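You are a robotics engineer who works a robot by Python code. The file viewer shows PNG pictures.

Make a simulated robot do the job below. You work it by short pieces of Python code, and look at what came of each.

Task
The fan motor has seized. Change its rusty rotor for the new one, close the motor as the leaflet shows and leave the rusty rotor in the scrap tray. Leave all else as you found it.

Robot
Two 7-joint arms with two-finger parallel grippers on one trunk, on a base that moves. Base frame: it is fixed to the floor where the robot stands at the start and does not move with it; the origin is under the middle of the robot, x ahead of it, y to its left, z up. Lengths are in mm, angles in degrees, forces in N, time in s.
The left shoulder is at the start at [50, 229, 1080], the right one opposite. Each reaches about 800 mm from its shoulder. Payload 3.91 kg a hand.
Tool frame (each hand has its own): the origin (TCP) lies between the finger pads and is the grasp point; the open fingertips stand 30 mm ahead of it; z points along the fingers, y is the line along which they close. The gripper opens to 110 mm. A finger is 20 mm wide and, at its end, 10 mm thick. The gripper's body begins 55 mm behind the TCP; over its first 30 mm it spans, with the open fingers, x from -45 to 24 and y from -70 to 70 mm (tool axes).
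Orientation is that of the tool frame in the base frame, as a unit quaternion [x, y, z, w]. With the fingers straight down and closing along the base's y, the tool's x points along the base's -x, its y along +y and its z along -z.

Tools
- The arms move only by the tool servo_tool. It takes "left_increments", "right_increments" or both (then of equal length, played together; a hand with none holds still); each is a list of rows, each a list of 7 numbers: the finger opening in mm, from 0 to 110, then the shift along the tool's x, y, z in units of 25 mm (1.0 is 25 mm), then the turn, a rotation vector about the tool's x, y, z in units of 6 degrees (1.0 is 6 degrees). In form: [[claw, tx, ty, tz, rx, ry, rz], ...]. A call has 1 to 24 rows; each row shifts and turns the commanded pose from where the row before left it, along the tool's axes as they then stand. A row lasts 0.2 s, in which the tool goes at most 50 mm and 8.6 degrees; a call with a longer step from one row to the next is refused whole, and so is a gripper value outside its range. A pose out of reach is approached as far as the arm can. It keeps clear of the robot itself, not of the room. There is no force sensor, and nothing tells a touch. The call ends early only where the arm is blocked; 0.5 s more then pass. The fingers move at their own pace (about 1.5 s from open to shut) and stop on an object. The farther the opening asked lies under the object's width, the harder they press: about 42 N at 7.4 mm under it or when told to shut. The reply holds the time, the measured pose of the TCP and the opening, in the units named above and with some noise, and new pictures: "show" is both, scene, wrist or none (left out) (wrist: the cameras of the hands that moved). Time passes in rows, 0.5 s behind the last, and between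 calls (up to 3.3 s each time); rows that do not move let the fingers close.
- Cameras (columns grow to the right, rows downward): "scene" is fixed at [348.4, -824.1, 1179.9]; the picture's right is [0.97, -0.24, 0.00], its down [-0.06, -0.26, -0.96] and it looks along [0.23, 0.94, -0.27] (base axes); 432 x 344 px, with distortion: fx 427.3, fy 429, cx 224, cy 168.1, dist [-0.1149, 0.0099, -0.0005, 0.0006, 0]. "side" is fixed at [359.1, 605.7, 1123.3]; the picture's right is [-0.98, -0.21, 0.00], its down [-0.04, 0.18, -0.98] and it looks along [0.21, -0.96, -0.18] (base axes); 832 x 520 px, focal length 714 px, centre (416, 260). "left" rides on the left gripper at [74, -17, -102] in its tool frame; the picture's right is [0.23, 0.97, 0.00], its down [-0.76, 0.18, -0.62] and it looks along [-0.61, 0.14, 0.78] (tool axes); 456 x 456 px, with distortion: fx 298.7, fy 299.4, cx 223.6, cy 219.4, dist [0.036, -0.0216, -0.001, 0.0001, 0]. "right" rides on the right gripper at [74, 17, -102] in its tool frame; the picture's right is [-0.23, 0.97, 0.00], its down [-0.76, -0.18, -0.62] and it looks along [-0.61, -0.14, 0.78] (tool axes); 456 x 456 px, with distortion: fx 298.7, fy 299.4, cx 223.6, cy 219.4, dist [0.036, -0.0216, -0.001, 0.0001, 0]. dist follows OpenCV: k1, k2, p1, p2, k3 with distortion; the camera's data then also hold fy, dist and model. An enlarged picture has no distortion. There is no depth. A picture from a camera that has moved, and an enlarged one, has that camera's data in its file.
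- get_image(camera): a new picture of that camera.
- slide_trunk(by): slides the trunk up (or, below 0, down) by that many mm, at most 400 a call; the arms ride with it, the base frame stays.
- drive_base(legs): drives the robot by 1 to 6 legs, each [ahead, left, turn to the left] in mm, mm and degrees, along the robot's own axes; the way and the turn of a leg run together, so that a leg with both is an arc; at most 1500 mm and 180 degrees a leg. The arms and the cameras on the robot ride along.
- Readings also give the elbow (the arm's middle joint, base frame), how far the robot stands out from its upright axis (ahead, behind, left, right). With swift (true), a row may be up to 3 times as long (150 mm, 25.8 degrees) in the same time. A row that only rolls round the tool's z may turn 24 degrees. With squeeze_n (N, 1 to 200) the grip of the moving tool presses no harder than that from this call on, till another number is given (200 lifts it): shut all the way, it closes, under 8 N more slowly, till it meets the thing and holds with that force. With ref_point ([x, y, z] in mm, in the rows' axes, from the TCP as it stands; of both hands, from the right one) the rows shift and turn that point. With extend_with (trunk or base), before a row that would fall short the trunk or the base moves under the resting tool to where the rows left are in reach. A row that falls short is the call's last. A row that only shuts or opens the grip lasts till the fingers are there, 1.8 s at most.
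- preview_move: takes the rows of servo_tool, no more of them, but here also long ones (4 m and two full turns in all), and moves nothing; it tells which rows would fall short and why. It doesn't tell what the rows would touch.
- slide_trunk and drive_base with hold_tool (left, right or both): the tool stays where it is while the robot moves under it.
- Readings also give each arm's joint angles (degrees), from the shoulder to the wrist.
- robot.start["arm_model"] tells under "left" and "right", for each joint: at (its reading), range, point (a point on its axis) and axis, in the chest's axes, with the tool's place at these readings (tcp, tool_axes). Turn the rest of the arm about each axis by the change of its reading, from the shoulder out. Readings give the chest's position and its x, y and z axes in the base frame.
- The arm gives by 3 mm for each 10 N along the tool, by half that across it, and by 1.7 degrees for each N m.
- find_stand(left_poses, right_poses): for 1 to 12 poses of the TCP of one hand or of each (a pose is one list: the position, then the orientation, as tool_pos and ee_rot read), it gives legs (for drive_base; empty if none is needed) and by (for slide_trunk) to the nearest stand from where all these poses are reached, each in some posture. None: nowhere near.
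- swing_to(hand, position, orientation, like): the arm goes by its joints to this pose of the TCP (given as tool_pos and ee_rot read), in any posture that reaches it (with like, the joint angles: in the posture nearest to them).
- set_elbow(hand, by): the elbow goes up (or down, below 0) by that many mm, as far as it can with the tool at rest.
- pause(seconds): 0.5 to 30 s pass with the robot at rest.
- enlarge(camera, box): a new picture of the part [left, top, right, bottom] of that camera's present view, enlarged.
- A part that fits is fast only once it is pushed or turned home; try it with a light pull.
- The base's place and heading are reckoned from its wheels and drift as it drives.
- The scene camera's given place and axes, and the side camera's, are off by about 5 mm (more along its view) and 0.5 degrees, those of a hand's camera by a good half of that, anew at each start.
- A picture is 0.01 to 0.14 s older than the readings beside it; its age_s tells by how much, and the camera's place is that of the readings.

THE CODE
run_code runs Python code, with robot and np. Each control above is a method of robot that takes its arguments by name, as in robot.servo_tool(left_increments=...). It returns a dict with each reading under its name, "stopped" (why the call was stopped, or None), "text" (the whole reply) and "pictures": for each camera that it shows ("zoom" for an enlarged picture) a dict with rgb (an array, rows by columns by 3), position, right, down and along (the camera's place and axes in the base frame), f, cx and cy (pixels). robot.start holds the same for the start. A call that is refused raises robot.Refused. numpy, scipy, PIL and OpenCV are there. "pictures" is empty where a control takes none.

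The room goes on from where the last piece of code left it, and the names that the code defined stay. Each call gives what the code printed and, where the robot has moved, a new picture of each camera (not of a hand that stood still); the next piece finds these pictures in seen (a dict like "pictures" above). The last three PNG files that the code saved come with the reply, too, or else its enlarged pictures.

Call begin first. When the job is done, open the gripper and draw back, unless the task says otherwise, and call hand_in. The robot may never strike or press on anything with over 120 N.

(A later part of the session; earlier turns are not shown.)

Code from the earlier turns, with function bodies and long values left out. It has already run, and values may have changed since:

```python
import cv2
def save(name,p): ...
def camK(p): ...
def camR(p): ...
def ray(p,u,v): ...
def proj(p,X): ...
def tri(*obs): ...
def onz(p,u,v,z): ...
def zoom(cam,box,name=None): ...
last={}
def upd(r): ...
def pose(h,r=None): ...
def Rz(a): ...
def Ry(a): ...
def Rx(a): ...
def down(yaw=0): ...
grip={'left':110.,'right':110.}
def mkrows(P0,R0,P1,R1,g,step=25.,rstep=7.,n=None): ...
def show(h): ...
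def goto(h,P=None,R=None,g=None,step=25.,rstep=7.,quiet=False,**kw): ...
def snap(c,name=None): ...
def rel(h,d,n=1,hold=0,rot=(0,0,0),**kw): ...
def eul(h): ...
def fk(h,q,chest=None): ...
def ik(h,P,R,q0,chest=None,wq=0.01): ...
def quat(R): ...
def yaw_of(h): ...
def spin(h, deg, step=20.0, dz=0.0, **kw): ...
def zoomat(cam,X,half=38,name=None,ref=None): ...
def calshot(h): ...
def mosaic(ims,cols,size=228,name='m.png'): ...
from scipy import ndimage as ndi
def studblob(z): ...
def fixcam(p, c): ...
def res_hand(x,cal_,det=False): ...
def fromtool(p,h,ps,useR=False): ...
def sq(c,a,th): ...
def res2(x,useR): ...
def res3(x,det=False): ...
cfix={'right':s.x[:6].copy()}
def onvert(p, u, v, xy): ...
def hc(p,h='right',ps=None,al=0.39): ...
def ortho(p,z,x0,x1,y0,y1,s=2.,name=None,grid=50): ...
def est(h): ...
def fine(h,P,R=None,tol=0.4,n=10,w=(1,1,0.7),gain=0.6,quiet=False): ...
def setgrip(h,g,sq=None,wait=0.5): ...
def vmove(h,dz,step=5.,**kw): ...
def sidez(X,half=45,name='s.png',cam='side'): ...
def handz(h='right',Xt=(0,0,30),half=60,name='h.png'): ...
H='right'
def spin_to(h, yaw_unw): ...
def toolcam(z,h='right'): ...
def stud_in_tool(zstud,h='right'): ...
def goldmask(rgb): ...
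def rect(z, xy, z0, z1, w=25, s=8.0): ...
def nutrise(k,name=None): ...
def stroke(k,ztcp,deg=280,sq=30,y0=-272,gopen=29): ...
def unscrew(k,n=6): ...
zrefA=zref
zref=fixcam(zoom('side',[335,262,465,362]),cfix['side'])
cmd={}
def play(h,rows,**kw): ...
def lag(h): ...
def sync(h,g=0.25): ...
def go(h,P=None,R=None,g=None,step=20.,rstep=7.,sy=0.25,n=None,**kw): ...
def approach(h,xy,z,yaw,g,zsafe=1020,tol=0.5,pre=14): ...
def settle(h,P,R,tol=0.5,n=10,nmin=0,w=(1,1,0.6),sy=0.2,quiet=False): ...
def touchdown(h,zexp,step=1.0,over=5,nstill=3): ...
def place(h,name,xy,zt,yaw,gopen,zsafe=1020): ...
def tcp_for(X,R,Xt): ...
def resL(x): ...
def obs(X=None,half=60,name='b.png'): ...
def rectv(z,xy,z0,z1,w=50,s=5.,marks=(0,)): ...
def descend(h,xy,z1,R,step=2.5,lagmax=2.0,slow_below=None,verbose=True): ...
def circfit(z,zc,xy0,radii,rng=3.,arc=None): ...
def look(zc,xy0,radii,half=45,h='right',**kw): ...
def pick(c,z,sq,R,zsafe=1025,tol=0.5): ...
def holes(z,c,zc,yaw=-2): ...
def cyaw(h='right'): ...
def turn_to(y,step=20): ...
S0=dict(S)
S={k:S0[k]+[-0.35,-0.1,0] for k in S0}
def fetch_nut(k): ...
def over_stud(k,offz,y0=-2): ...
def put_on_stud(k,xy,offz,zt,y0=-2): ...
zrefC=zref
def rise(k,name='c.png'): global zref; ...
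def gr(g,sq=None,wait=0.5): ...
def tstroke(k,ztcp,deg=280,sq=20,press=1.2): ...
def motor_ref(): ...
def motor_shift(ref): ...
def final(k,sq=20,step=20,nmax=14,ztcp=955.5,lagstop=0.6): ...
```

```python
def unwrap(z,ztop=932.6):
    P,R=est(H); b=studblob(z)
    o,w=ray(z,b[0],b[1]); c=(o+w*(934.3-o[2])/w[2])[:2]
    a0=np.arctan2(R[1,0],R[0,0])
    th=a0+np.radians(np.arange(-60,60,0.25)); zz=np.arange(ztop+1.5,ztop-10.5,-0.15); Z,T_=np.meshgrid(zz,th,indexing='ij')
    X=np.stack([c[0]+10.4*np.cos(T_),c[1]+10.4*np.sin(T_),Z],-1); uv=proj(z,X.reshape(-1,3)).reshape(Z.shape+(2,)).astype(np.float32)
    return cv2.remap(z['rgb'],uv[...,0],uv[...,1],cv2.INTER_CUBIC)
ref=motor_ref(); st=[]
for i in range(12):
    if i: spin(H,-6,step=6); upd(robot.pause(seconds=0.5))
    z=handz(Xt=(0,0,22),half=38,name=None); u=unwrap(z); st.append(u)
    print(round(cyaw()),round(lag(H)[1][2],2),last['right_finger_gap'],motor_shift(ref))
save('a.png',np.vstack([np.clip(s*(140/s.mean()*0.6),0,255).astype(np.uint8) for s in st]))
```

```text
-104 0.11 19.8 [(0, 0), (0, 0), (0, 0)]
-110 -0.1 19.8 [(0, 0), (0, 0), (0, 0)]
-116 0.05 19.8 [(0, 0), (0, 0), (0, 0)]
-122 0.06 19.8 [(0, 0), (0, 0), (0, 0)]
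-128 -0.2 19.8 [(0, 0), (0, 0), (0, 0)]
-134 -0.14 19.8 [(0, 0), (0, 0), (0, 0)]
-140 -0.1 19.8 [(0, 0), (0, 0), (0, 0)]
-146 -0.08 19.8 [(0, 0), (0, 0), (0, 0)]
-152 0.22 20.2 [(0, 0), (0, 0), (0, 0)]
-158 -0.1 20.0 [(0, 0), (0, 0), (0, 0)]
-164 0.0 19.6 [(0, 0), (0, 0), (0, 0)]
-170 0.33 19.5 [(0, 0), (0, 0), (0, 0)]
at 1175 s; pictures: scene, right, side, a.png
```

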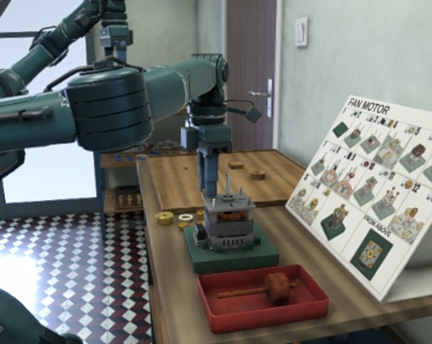

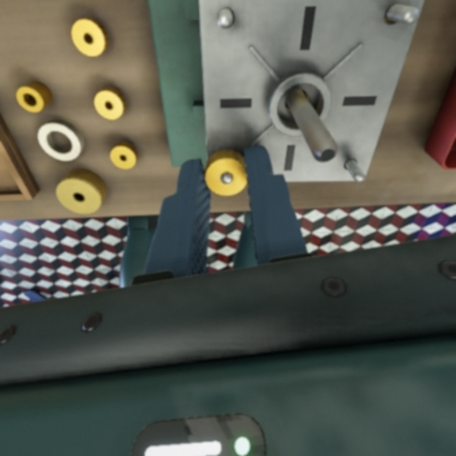

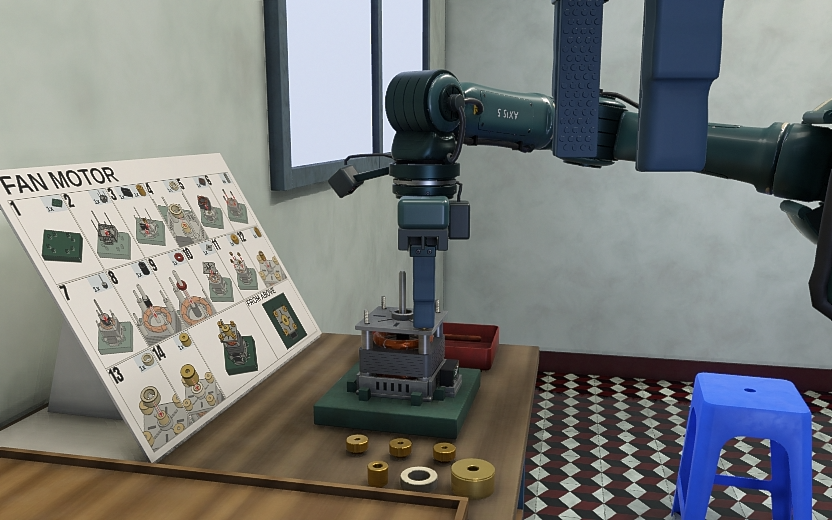

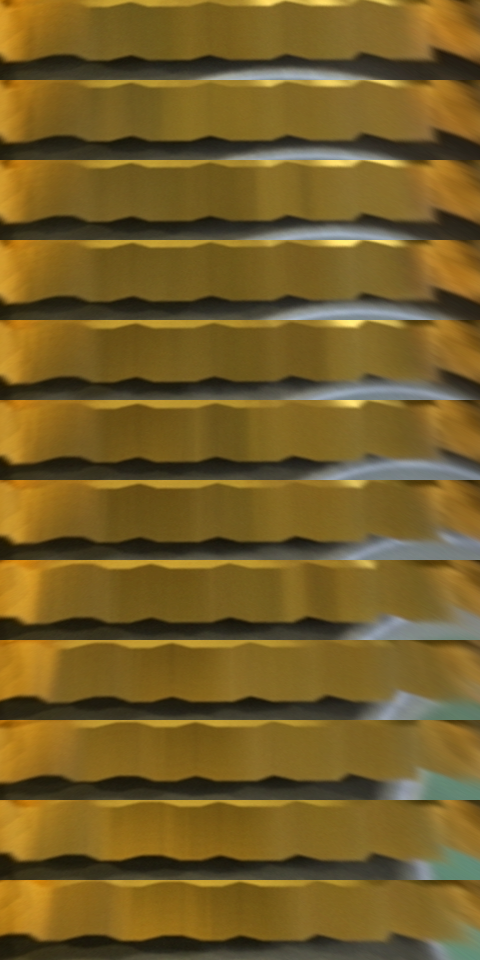

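```python
gr(29); settle(H,[*S['A'][:2],955.3],cmd[H][1],tol=0.5,n=6,w=(1,1,0.3)); gr(0,35); st=[]
for i in range(6):
    if i: spin(H,-4,step=4); upd(robot.pause(seconds=0.5))
    z=handz(Xt=(0,0,22),half=38,name=None); u=unwrap(z); st.append(u); ms=motor_shift(ref)
    print(round(cyaw()),round(lag(H)[1][2],2),last['right_finger_gap'],ms)
    if max(abs(a) for m in ms[1:] for a in m)>2: break
save('a.png',np.vstack([np.clip(s*(140/s.mean()*0.6),0,255).astype(np.uint8) for s in st]))
```

```text
settle 6 [ 0.66 -0.16 -0.05] cmd [ 0.13 -0.03 -0.29]
-170 0.13 19.4 [(0, 0), (0, 0), (0, 0)]
-174 0.29 19.4 [(0, 0), (0, 0), (0, 0)]
-178 0.18 19.4 [(-1, 0), (0, 0), (0, 0)]
-182 0.1 19.4 [(-1, 0), (0, 0), (0, 0)]
-186 0.12 19.4 [(-1, 0), (0, 0), (0, 0)]
-190 0.24 19.4 [(-1, 0), (0, 0), (0, 0)]
at 1186 s; pictures: scene, right, side, a.png
```

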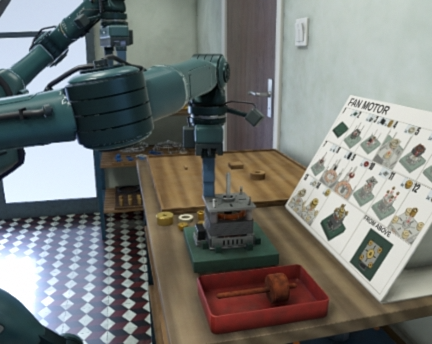

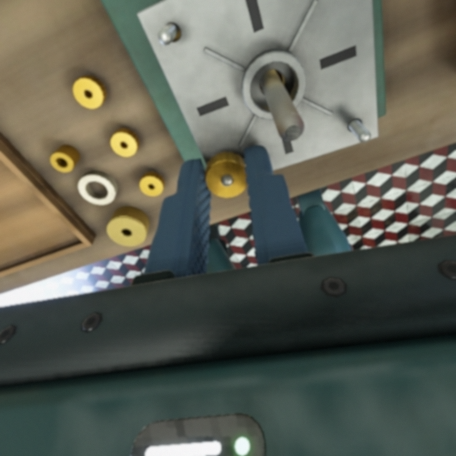

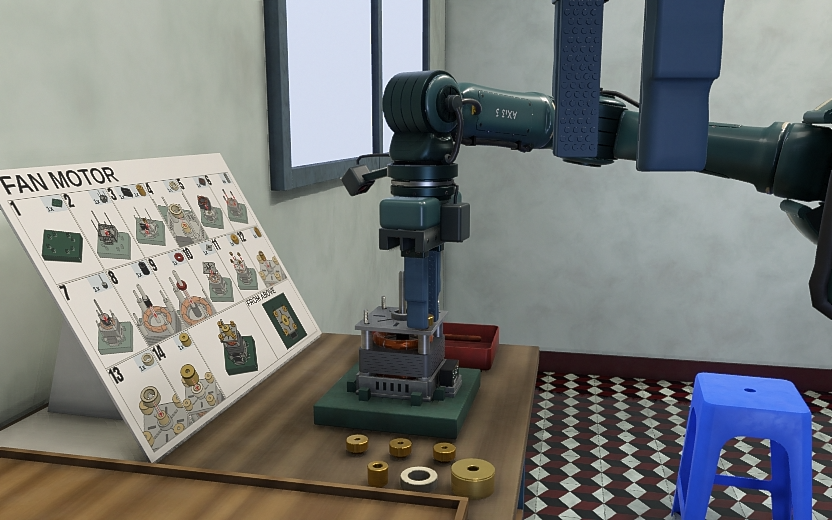

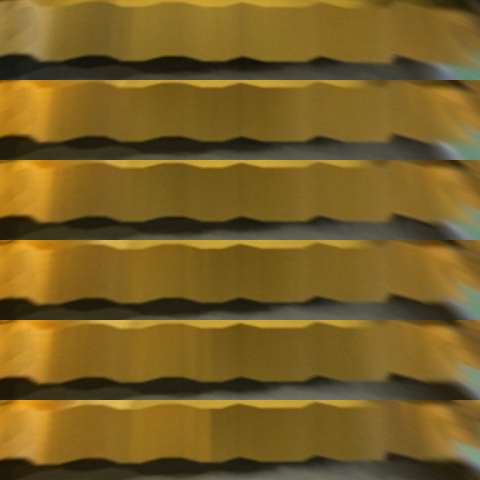

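```python
gr(29); turn_to(-272); print(rise('A'))
def fine_rise(k):
    zr=zrefA if k in'AB' else zrefC
    z=fixcam(zoom('side',[335,262,465,362]),cfix['side'])
    a=rect(zr,S[k],914,940,w=14,s=24); b=rect(z,S[k],914,940,w=14,s=24); save('a.png',np.hstack([a,b]))
    def prof(im,c0,c1): 
        f=im[:,c0:c1].astype(np.float32); return (f[...,0]-f[...,2]).mean(1)
    res=[]
    for z0,z1,w in((933,938,(4,8)),(920.5,924,(0,6)),(916.5,920.2,(0,3))):
        r0,r1=int((940-z1)*24),int((940-z0)*24); c0,c1=int((14+w[0])*24),int((14+w[1])*24)
        pa=np.gradient(ndi.gaussian_filter1d(prof(a,c0,c1),3)); pb=np.gradient(ndi.gaussian_filter1d(prof(b,c0,c1),3))
        sc=[np.dot(pa[r0:r1],pb[r0-d:r1-d]) for d in range(-20,21)]; res.append(round((int(np.argmax(sc))-20)/24,2))
    return res
print(fine_rise('A'))
```

```text
(np.float64(-0.38), 0.78)
[-0.21, -0.17, -0.21]
at 1188 s; pictures: scene, right, side, c.png, a.png
```

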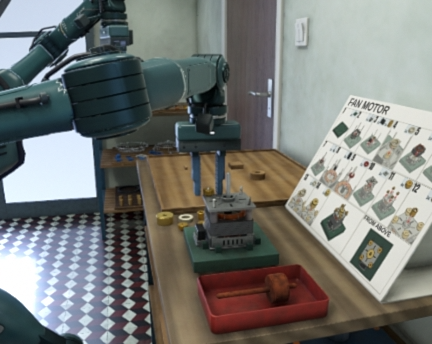

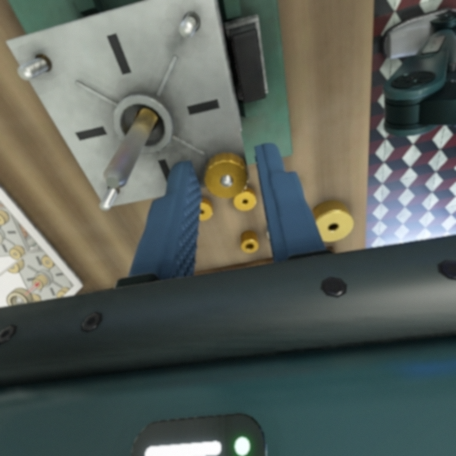

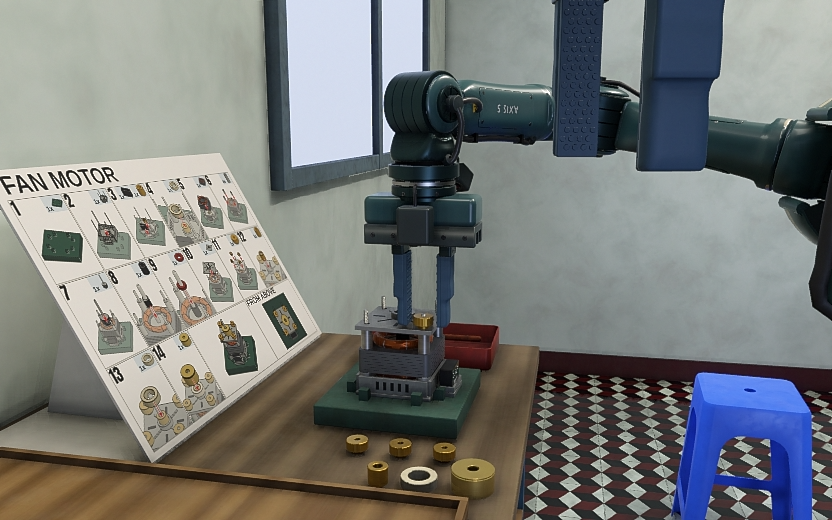

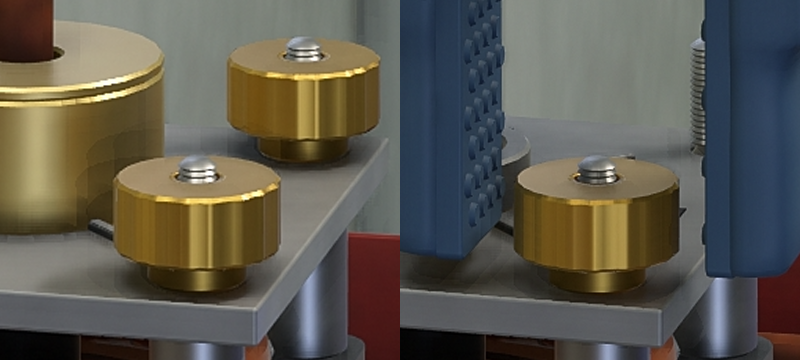

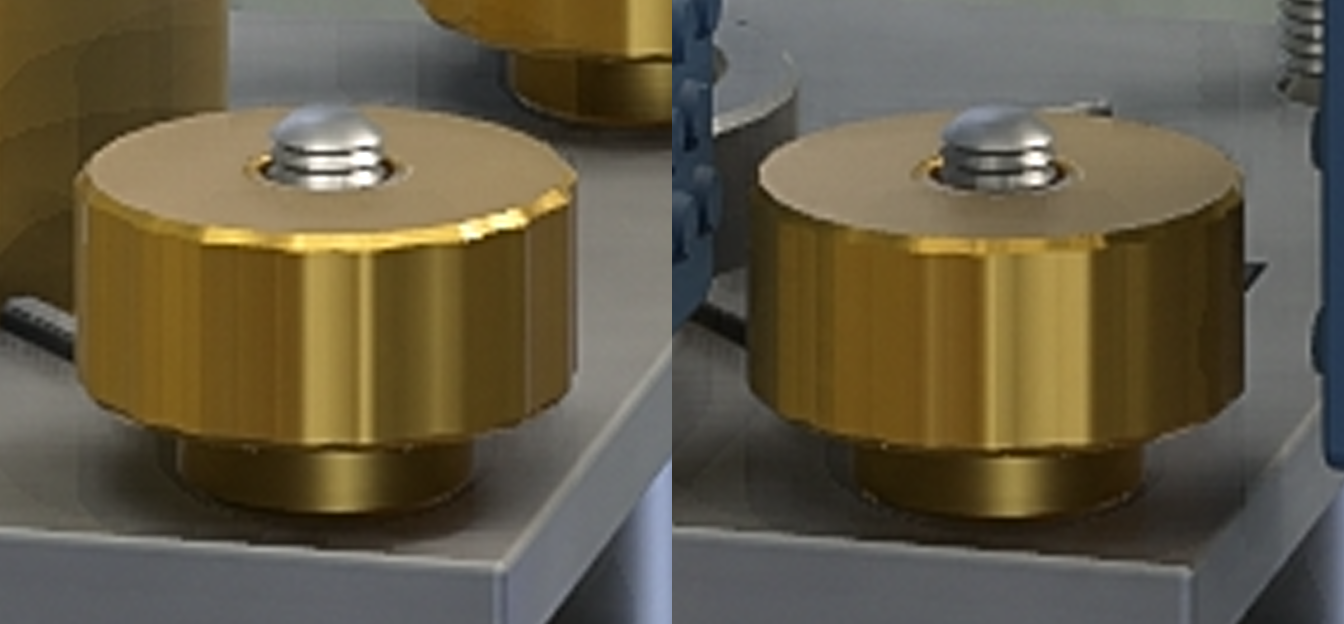

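```python
go(H,[*S['A'][:2],980],step=8,sy=0.2); go(H,[*S['A'][:2],1022],sy=0.3)
S={k:S0[k]+[-0.1,0,0] for k in S0}
offz=fetch_nut('C'); inh,zt=over_stud('C',offz); print(est(H)[0].round(2))
```

```text
settle 0 [-0.11 -0.36  0.04] cmd [-0.03 -0.09  0.01]
seen [503.8    1.22] rel to hand [ 0.81 -0.54]
settle 9 [-0.48  0.05  0.44] cmd [-0.1   0.01  0.37]
gap 20.0 pos [503.2, 1.6, 854.5]
grasp [503.35   1.27 854.78] bottom below TCP 35.08
gap 20.0
settle 10 [ 1.21 -0.19  0.25] cmd [ 0.24 -0.04 -0.23]
seen [ 560.28 -147.34] rel to hand [-0.3 -0.1]
[ 560.58 -147.24  973.13]
at 1221 s; pictures: scene, right, side, f.png, a.png
```

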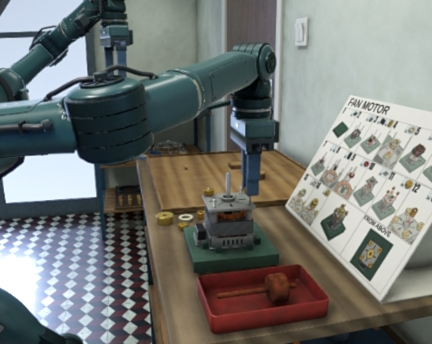

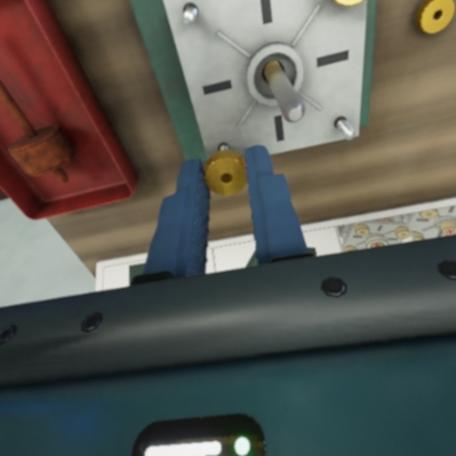

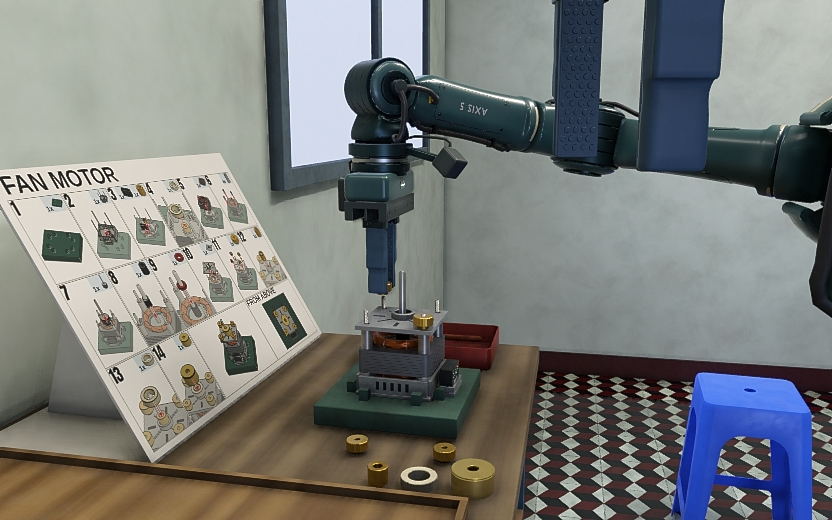

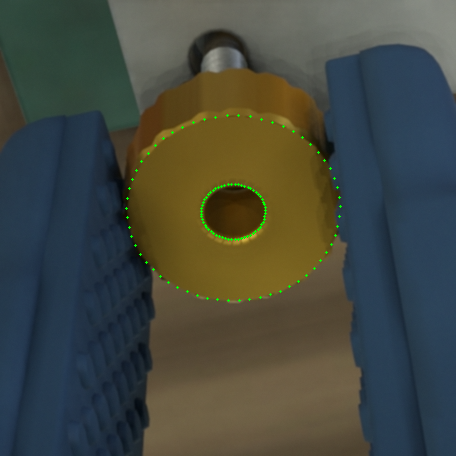

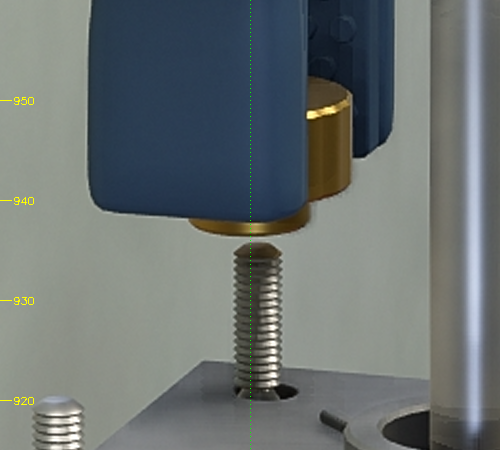

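```python
def stud_lat(k,zz=923.,name='b.png'):
    p=snap(H); z=hc(zoomat(H,[*S[k][:2],935],half=38,ref=p)); im=rect(z,S[k],912,935,w=10,s=20).copy(); im[::4,200]=(0,255,0); save(name,im)
    o=z['position']; n=np.r_[S[k][:2]-o[:2]]; n/=np.linalg.norm(n); print('right of picture is',np.array([n[1],-n[0]]).round(2))
stud_lat('C')
```

```text
right of picture is [-0.25 -0.97]
at 1221 s; pictures: b.png
```

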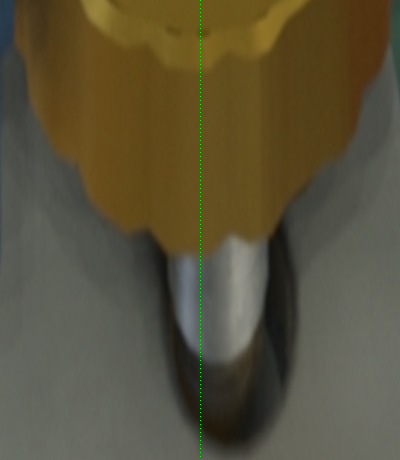

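```python
P=put_on_stud('C',[559.8,-147.85],offz,zt)
handz(name='b.png')
if P is not False and P[2]<923.1+offz+2.2:
    go(H,[*P[:2],P[2]-0.3],sy=0); gr(29); o=stud_in_tool(934.3); print(o)
    S['C']=np.r_[P[:2]+inh-[0.3,0],934.3]; print(S['C'],S0['C'])
    for i in range(4): tstroke('C',958-0.62*i)
```

```text
settle 0 [-0.28  0.23  0.27] cmd [0. 0. 0.]
969.9:(-0.5,0.1,0.6) 967.9:(-0.1,-0.3,-0.3) 965.9:(-0.4,0.2,-0.4)
963.4:(0.1,0.3,-0.8) 960.9:(0.2,0.3,0.1) 958.4:(-0.0,0.8,-0.0) 957.4:(-0.1,0.8,1.0) 956.4:(-0.1,0.8,2.0)
rest [ 559.75 -147.06  958.35] expected 958.18
[  0.98  -1.44 -23.83]
[ 559.14761125 -147.15963745  934.3       ] [ 559.47184453 -147.04301073  934.27198455]
[ 0.5  0.1 -0.4] [-0.7  0.5 -1.9] [ 0.3  1.  -2. ] yaw lag -0.36 -0.0 19.6 rise (np.float64(2.38), 0.98)
[ 0.2  0.2 -0.4] [-0.2  0.7 -0.9] [-0.3  0.6 -0.9] yaw lag 0.19 0.21 19.7 rise (np.float64(1.62), 0.98)
[-0.3  0.1  0.9] [-0.5 -0.3 -0.4] [-0.7 -0.6 -0.5] yaw lag -0.14 -0.13 20.0 rise (np.float64(1.12), 0.99)
[-0.4  0.1 -0. ] [ 0.2 -0.1 -1.1] [ 0.5  1.1 -2.7] yaw lag -0.24 0.18 19.9 rise (np.float64(0.5), 0.97)
at 1275 s; pictures: scene, right, side, b.png, c.png
```

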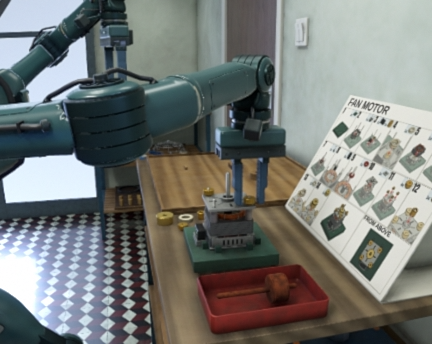

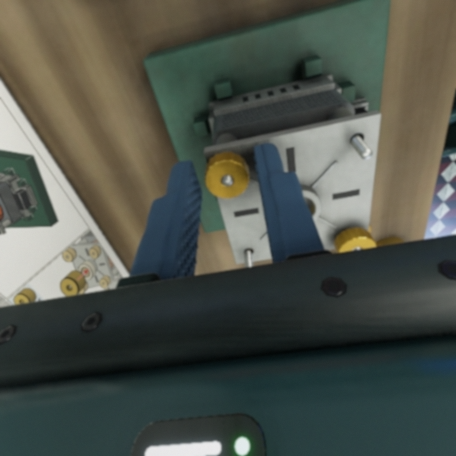

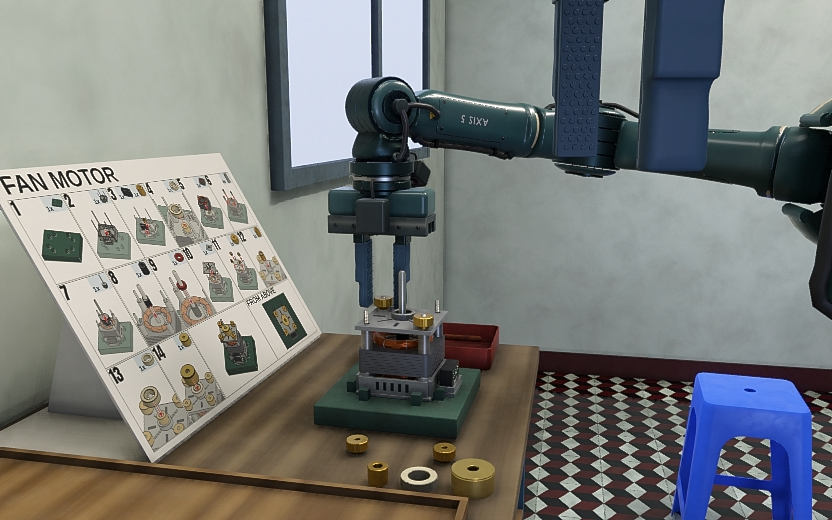

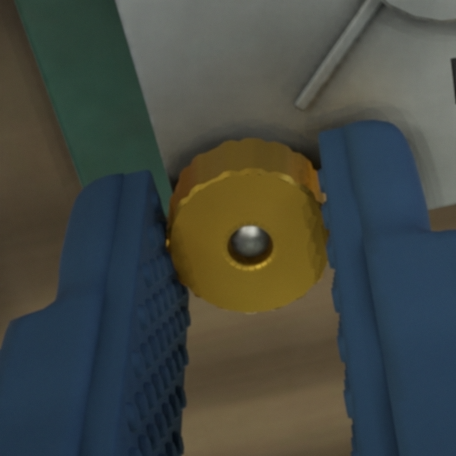

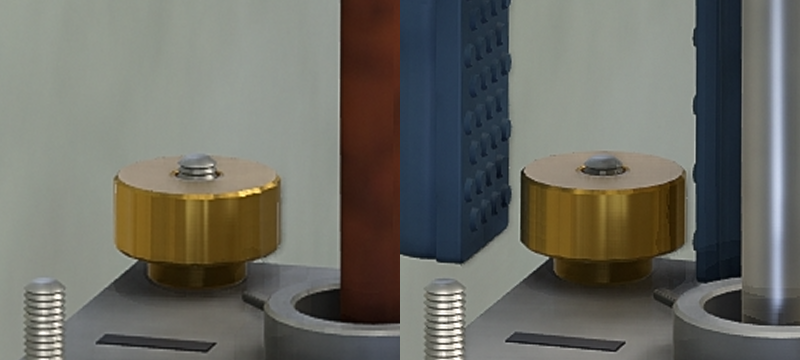

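```python
def home(k,sq=22,step=7,nmax=38,ztcp=955.3):
    xy=S[k][:2]; turn_to(8); sync(H,0.25); R=down(8)
    go(H,[*xy,ztcp],R); settle(H,[*xy,ztcp],R,tol=0.6,n=6,w=(1,1,0.3),quiet=True)
    ref=motor_ref(); gr(0,sq,wait=1); gs=[last['right_finger_gap']]; st=[]; slip=0
    for i in range(nmax):
        spin(H,-step,step=7); gs.append(last['right_finger_gap'])
        if abs(gs[-1]-gs[-2])>=0.19: slip+=1
        if slip>=1:
            try: st.append(unwrap(handz(Xt=(0,0,22),half=38,name=None)))
            except Exception as ex: pass
        if slip>=3: break
    print('turned',(i+1)*step,'slips',slip,gs,motor_shift(ref))
    if st: save('b.png',np.vstack([np.clip(s*(84/s.mean()),0,255).astype(np.uint8) for s in st[-8:]]))
    gr(29); turn_to(-272); print('height against original',fine_rise(k))
tstroke('C',955.8,press=0.6); home('C')
```

```text
[ 0.3 -0.8 -0. ] [-0.4  0.8 -1. ] [-0.5  0.7 -0.9] yaw lag -0.11 -0.22 19.7 rise (np.float64(-0.12), 0.96)
turned 154 slips 3 [19.9, 19.6, 19.6, 19.6, 19.6, 19.6, 19.6, 19.6, 19.6, 19.6, 19.6, 19.6, 19.6, 19.6, 19.6, 19.6, 19.6, 19.6, 19.6, 19.6, 19.6, 19.9, 20.1] [(-1, 0), (0, 0), (0, 0)]
height against original [0.08, -0.17, -0.21]
at 1310 s; pictures: scene, side, c.png, b.png, a.png
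```

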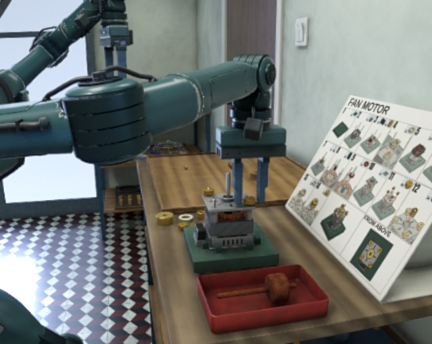

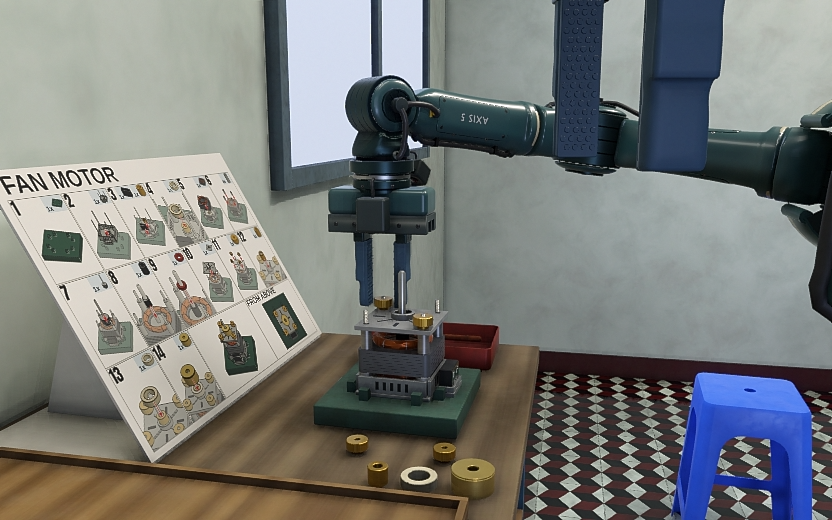

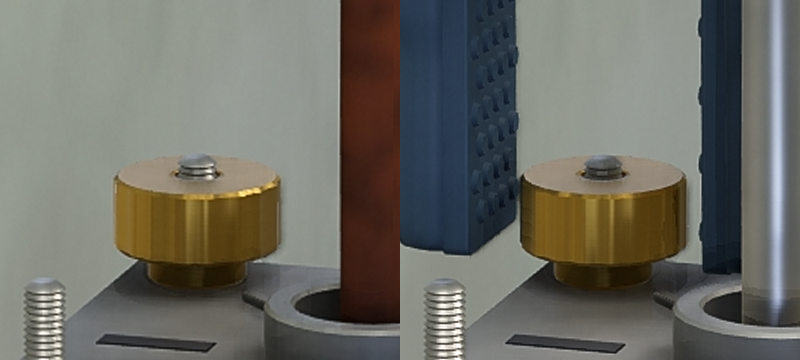

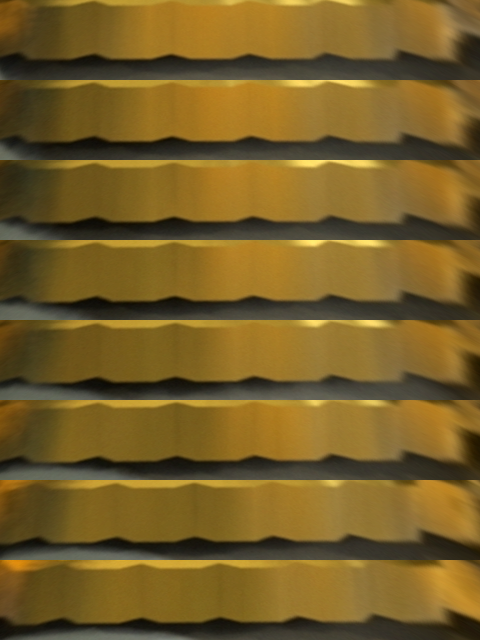

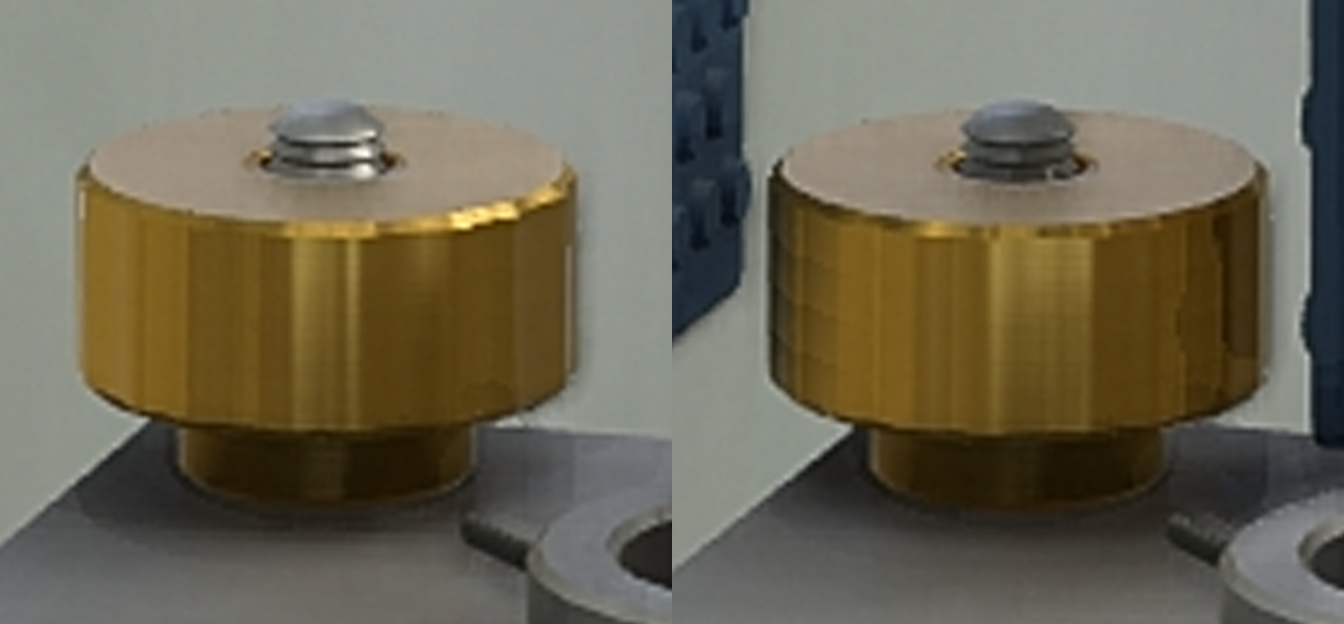

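```python
go(H,[*S['C'][:2],980],step=8,sy=0.2); go(H,[*S['C'][:2],1022],sy=0.3)
offz=fetch_nut('B'); inh,zt=over_stud('B',offz); print(est(H)[0].round(2),S['B']); stud_lat('B')
```

```text
settle 10 [ 0.36 -0.7   0.11] cmd [ 0.07 -0.14 -0.26]
seen [462.39   2.05] rel to hand [-0.06  0.1 ]
settle 3 [-0.12  0.32  0.19] cmd [-0.02  0.06  0.32]
gap 20.0 pos [462.7, 1.9, 854.5]
grasp [462.17   2.37 854.79] bottom below TCP 35.09
gap 20.0
settle 3 [ 0.25 -0.06 -0.02] cmd [ 0.05 -0.01  0.28]
seen [561.77 -85.21] rel to hand [0. 0.]
[561.77 -85.21 972.87] [561.51460376 -85.14942776 934.27198455]
right of picture is [-0.25 -0.97]
at 1342 s; pictures: scene, right, side, f.png, a.png, b.png
```

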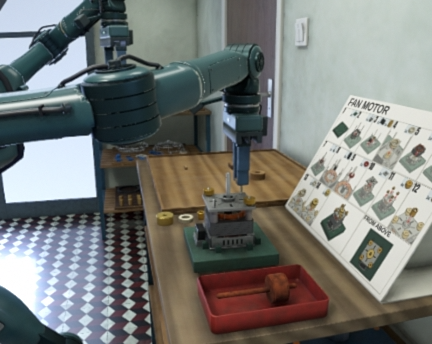

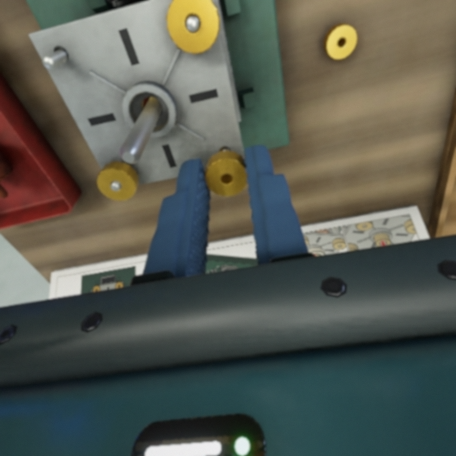

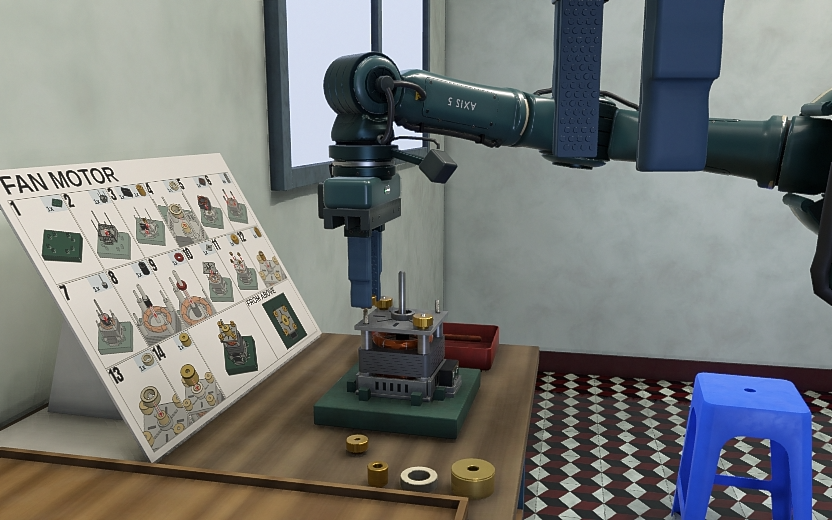

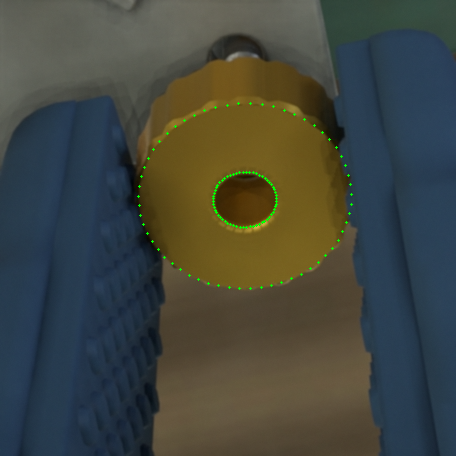

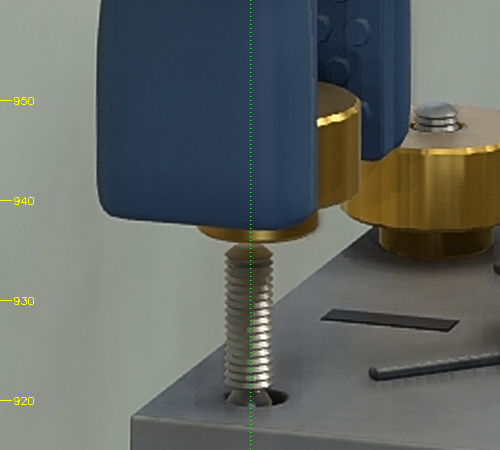

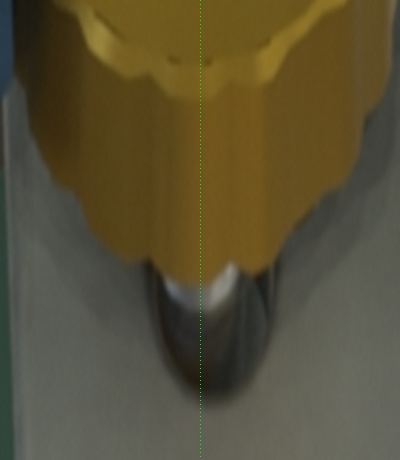

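```python
P=put_on_stud('B',[562.5,-85.4],offz,zt)
handz(name='b.png')
if P is not False and P[2]<923.1+offz+2.2:
    go(H,[*P[:2],P[2]-0.3],sy=0); gr(29)
    S['B']=np.array([561.8,-85.3,934.3])
    for i in range(5): tstroke('B',958.2-0.6*i,press=1.0 if i<4 else 0.6)
```

```text
settle 3 [-0.39  0.   -0.26] cmd [-0.04  0.    0.29]
970.2:(-0.0,1.1,1.2) 968.2:(-1.7,-0.8,0.5) 966.2:(0.0,0.1,-0.5) 965.9:(-0.1,0.1,-0.2)
963.4:(0.1,0.2,0.1) 960.9:(-0.0,-0.4,0.2) 958.4:(0.9,-0.1,0.8) 957.4:(0.9,-0.1,1.8) 956.4:(0.9,-0.1,2.7)
rest [563.41 -85.49 959.13] expected 958.19
[0.  0.3 0.4] [ 0.4 -0.6 -0.3] [ 0.1  0.6 -0. ] yaw lag -0.27 0.03 19.4 rise (np.float64(2.5), 0.9)
[-0.4  0.1 -0.6] [-0.8  0.2 -0.7] [-1.4  0.5 -1.8] yaw lag -0.35 -0.16 19.6 rise (np.float64(1.88), 0.91)
[ 0.4  0.3 -0.2] [-0.2  0.9 -1.5] [-0.3  0.9 -1.5] yaw lag -0.12 -0.08 20.1 rise (np.float64(1.25), 0.91)
[-0.   0.2 -0.8] [-0.4 -1.1 -1.1] [ 0.6  1.1 -0.6] yaw lag -0.03 -0.01 19.6 rise (np.float64(0.5), 0.89)
[-0.1  0.1  0.5] [-0.1  0.3 -0.7] [0.1 0.1 0.2] yaw lag -0.15 -0.28 19.8 rise (np.float64(0.0), 0.89)
at 1410 s; pictures: scene, right, side, b.png, c.png
```

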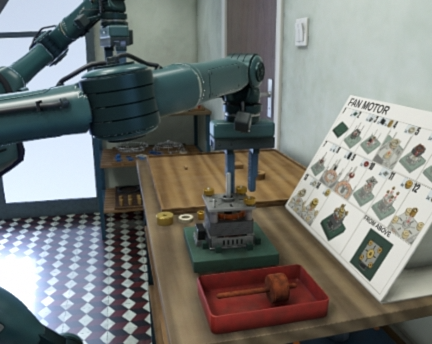

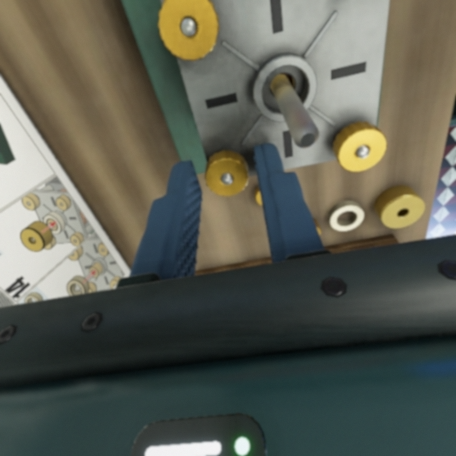

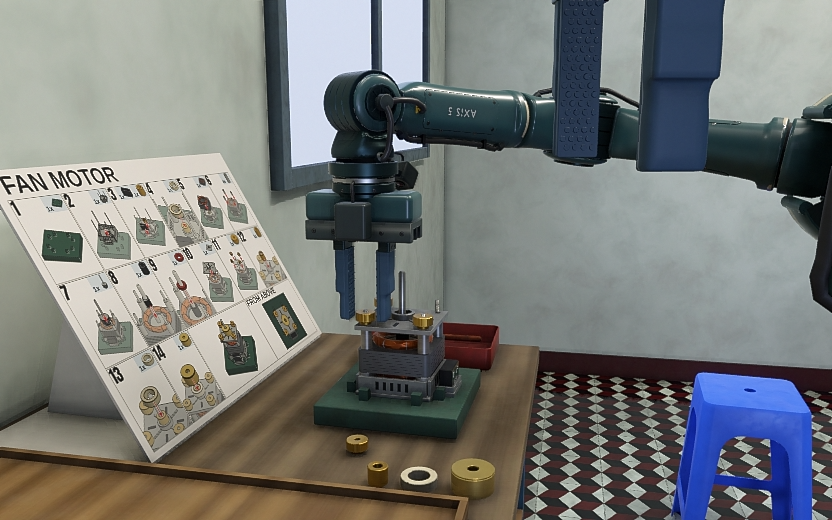

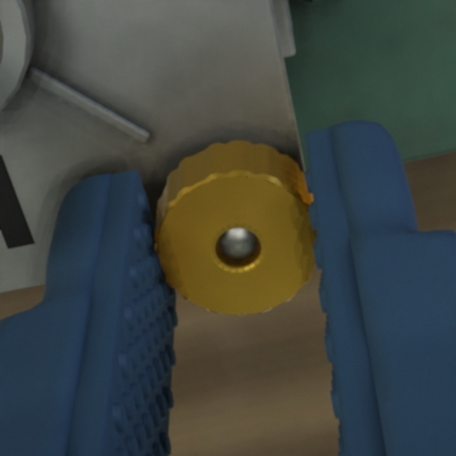

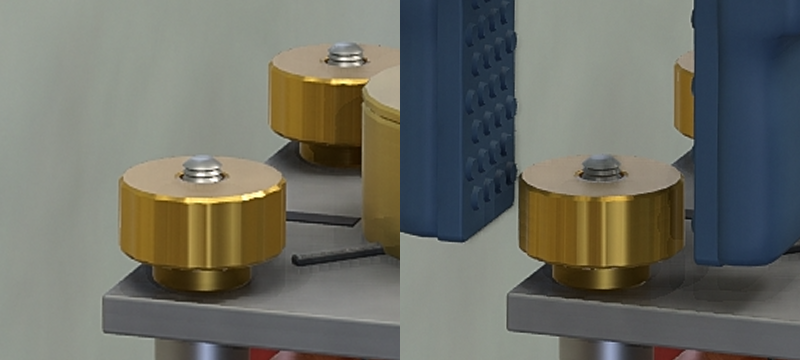

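```python
home('B')
import shutil; shutil.copy('b.png','slipB.png')
go(H,[*S['B'][:2],980],step=8,sy=0.2); go(H,[*S['B'][:2],1022],sy=0.3)
offz=fetch_nut('D'); inh,zt=over_stud('D',offz); print(est(H)[0].round(2),S['D']); stud_lat('D')
```

```text
turned 203 slips 3 [19.9, 19.9, 19.9, 19.9, 19.9, 19.9, 19.9, 19.9, 19.9, 19.9, 19.9, 19.9, 19.9, 19.8, 19.6, 19.6, 19.6, 19.6, 19.6, 19.6, 19.6, 19.6, 19.6, 19.6, 19.6, 19.6, 20.0, 20.0, 20.0, 19.4] [(0, 0), (0, 0), (0, 0)]
height against original [-0.04, -0.04, 0.0]
settle 5 [-0.27 -0.53 -0.4 ] cmd [-0.05 -0.11  0.2 ]
seen [545.57   2.2 ] rel to hand [-0.83  0.63]
settle 7 [0.33 0.26 0.42] cmd [0.07 0.05 0.36]
gap 20.0 pos [546.2, 2.9, 855.3]
grasp [545.9    2.47 855.02] bottom below TCP 35.32
gap 20.0
settle 8 [ 0.17 -0.45  0.03] cmd [ 0.03 -0.09 -0.27]
seen [ 497.85 -145.55] rel to hand [ 0.2 -0.2]
[ 497.65 -145.35  973.15] [ 497.47826156 -144.90025149  934.27198455]
right of picture is [-0.25 -0.97]
at 1468 s; pictures: scene, right, side, f.png, a.png, b.png
```

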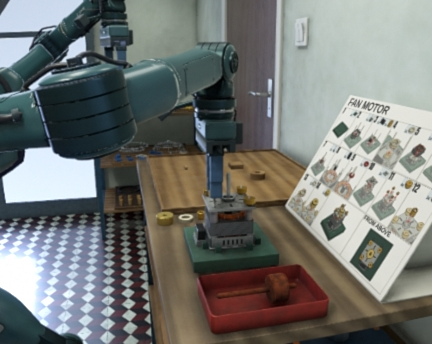

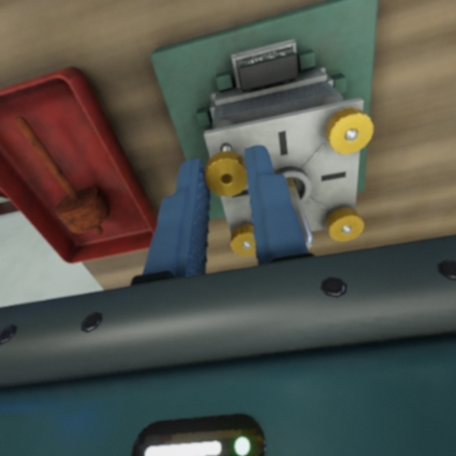

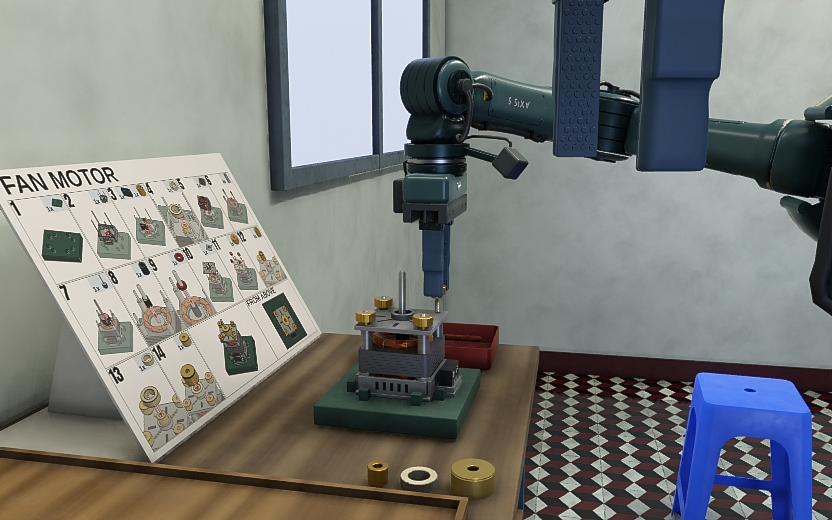

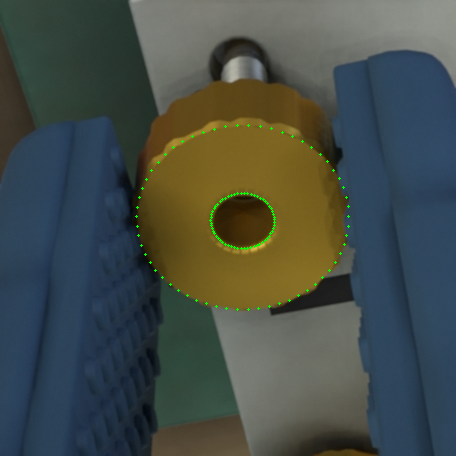

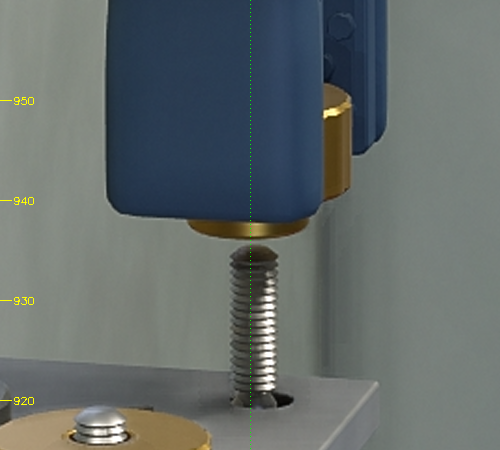

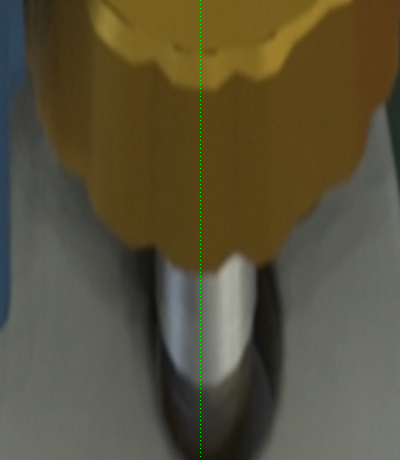

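```python
P=put_on_stud('D',[497.0,-144.95],offz,zt)
handz(name='b.png')
if P is not False and P[2]<923.1+offz+2.2:
    go(H,[*P[:2],P[2]-0.3],sy=0); gr(29)
    S['D']=np.array([497.2,-144.9,934.3])
    for i in range(5): tstroke('D',958.2-0.6*i,press=1.0 if i<4 else 0.6)
```

```text
settle 12 [-0.46  1.37 -0.05] cmd [-0.05  0.14 -0.32]
969.8:(1.0,1.0,-0.3) 967.8:(-0.1,-1.1,0.9) 966.1:(-0.3,-0.5,0.4)
963.6:(0.0,-0.2,1.0) 961.1:(0.6,-0.9,0.8) 958.6:(0.8,0.1,0.4) 957.6:(0.8,0.1,1.3) 956.6:(0.1,-0.1,2.9)
rest [ 497.13 -145.01  959.47] expected 958.42
[-0.6 -0.6 -1.1] [-0.  -1.  -0.7] [-1.1 -0.5 -1.6] yaw lag -0.19 -0.33 19.7 rise (np.float64(2.12), 0.94)
[-0.4  0.   0.2] [0.2 0.3 0.7] [ 0.1  0.7 -1.6] yaw lag -0.32 -0.32 19.8 rise (np.float64(1.5), 0.93)
[ 0.7  0.2 -0. ] [ 0.3  0.2 -0.4] [-0.5 -0.5 -0.7] yaw lag -0.24 -0.04 19.9 rise (np.float64(0.88), 0.93)
[0.3 0.2 0.8] [-0.7 -0.1  0.2] [-0.2  0.  -0.1] yaw lag -0.42 -0.06 19.6 rise (np.float64(0.25), 0.93)
[-0.6  0.3  0.3] [-0.3 -0.3  0.7] [-0.1 -0.5  0.3] yaw lag 0.02 -0.04 19.7 rise (np.float64(-0.25), 0.95)
at 1536 s; pictures: scene, right, side, b.png, c.png
```

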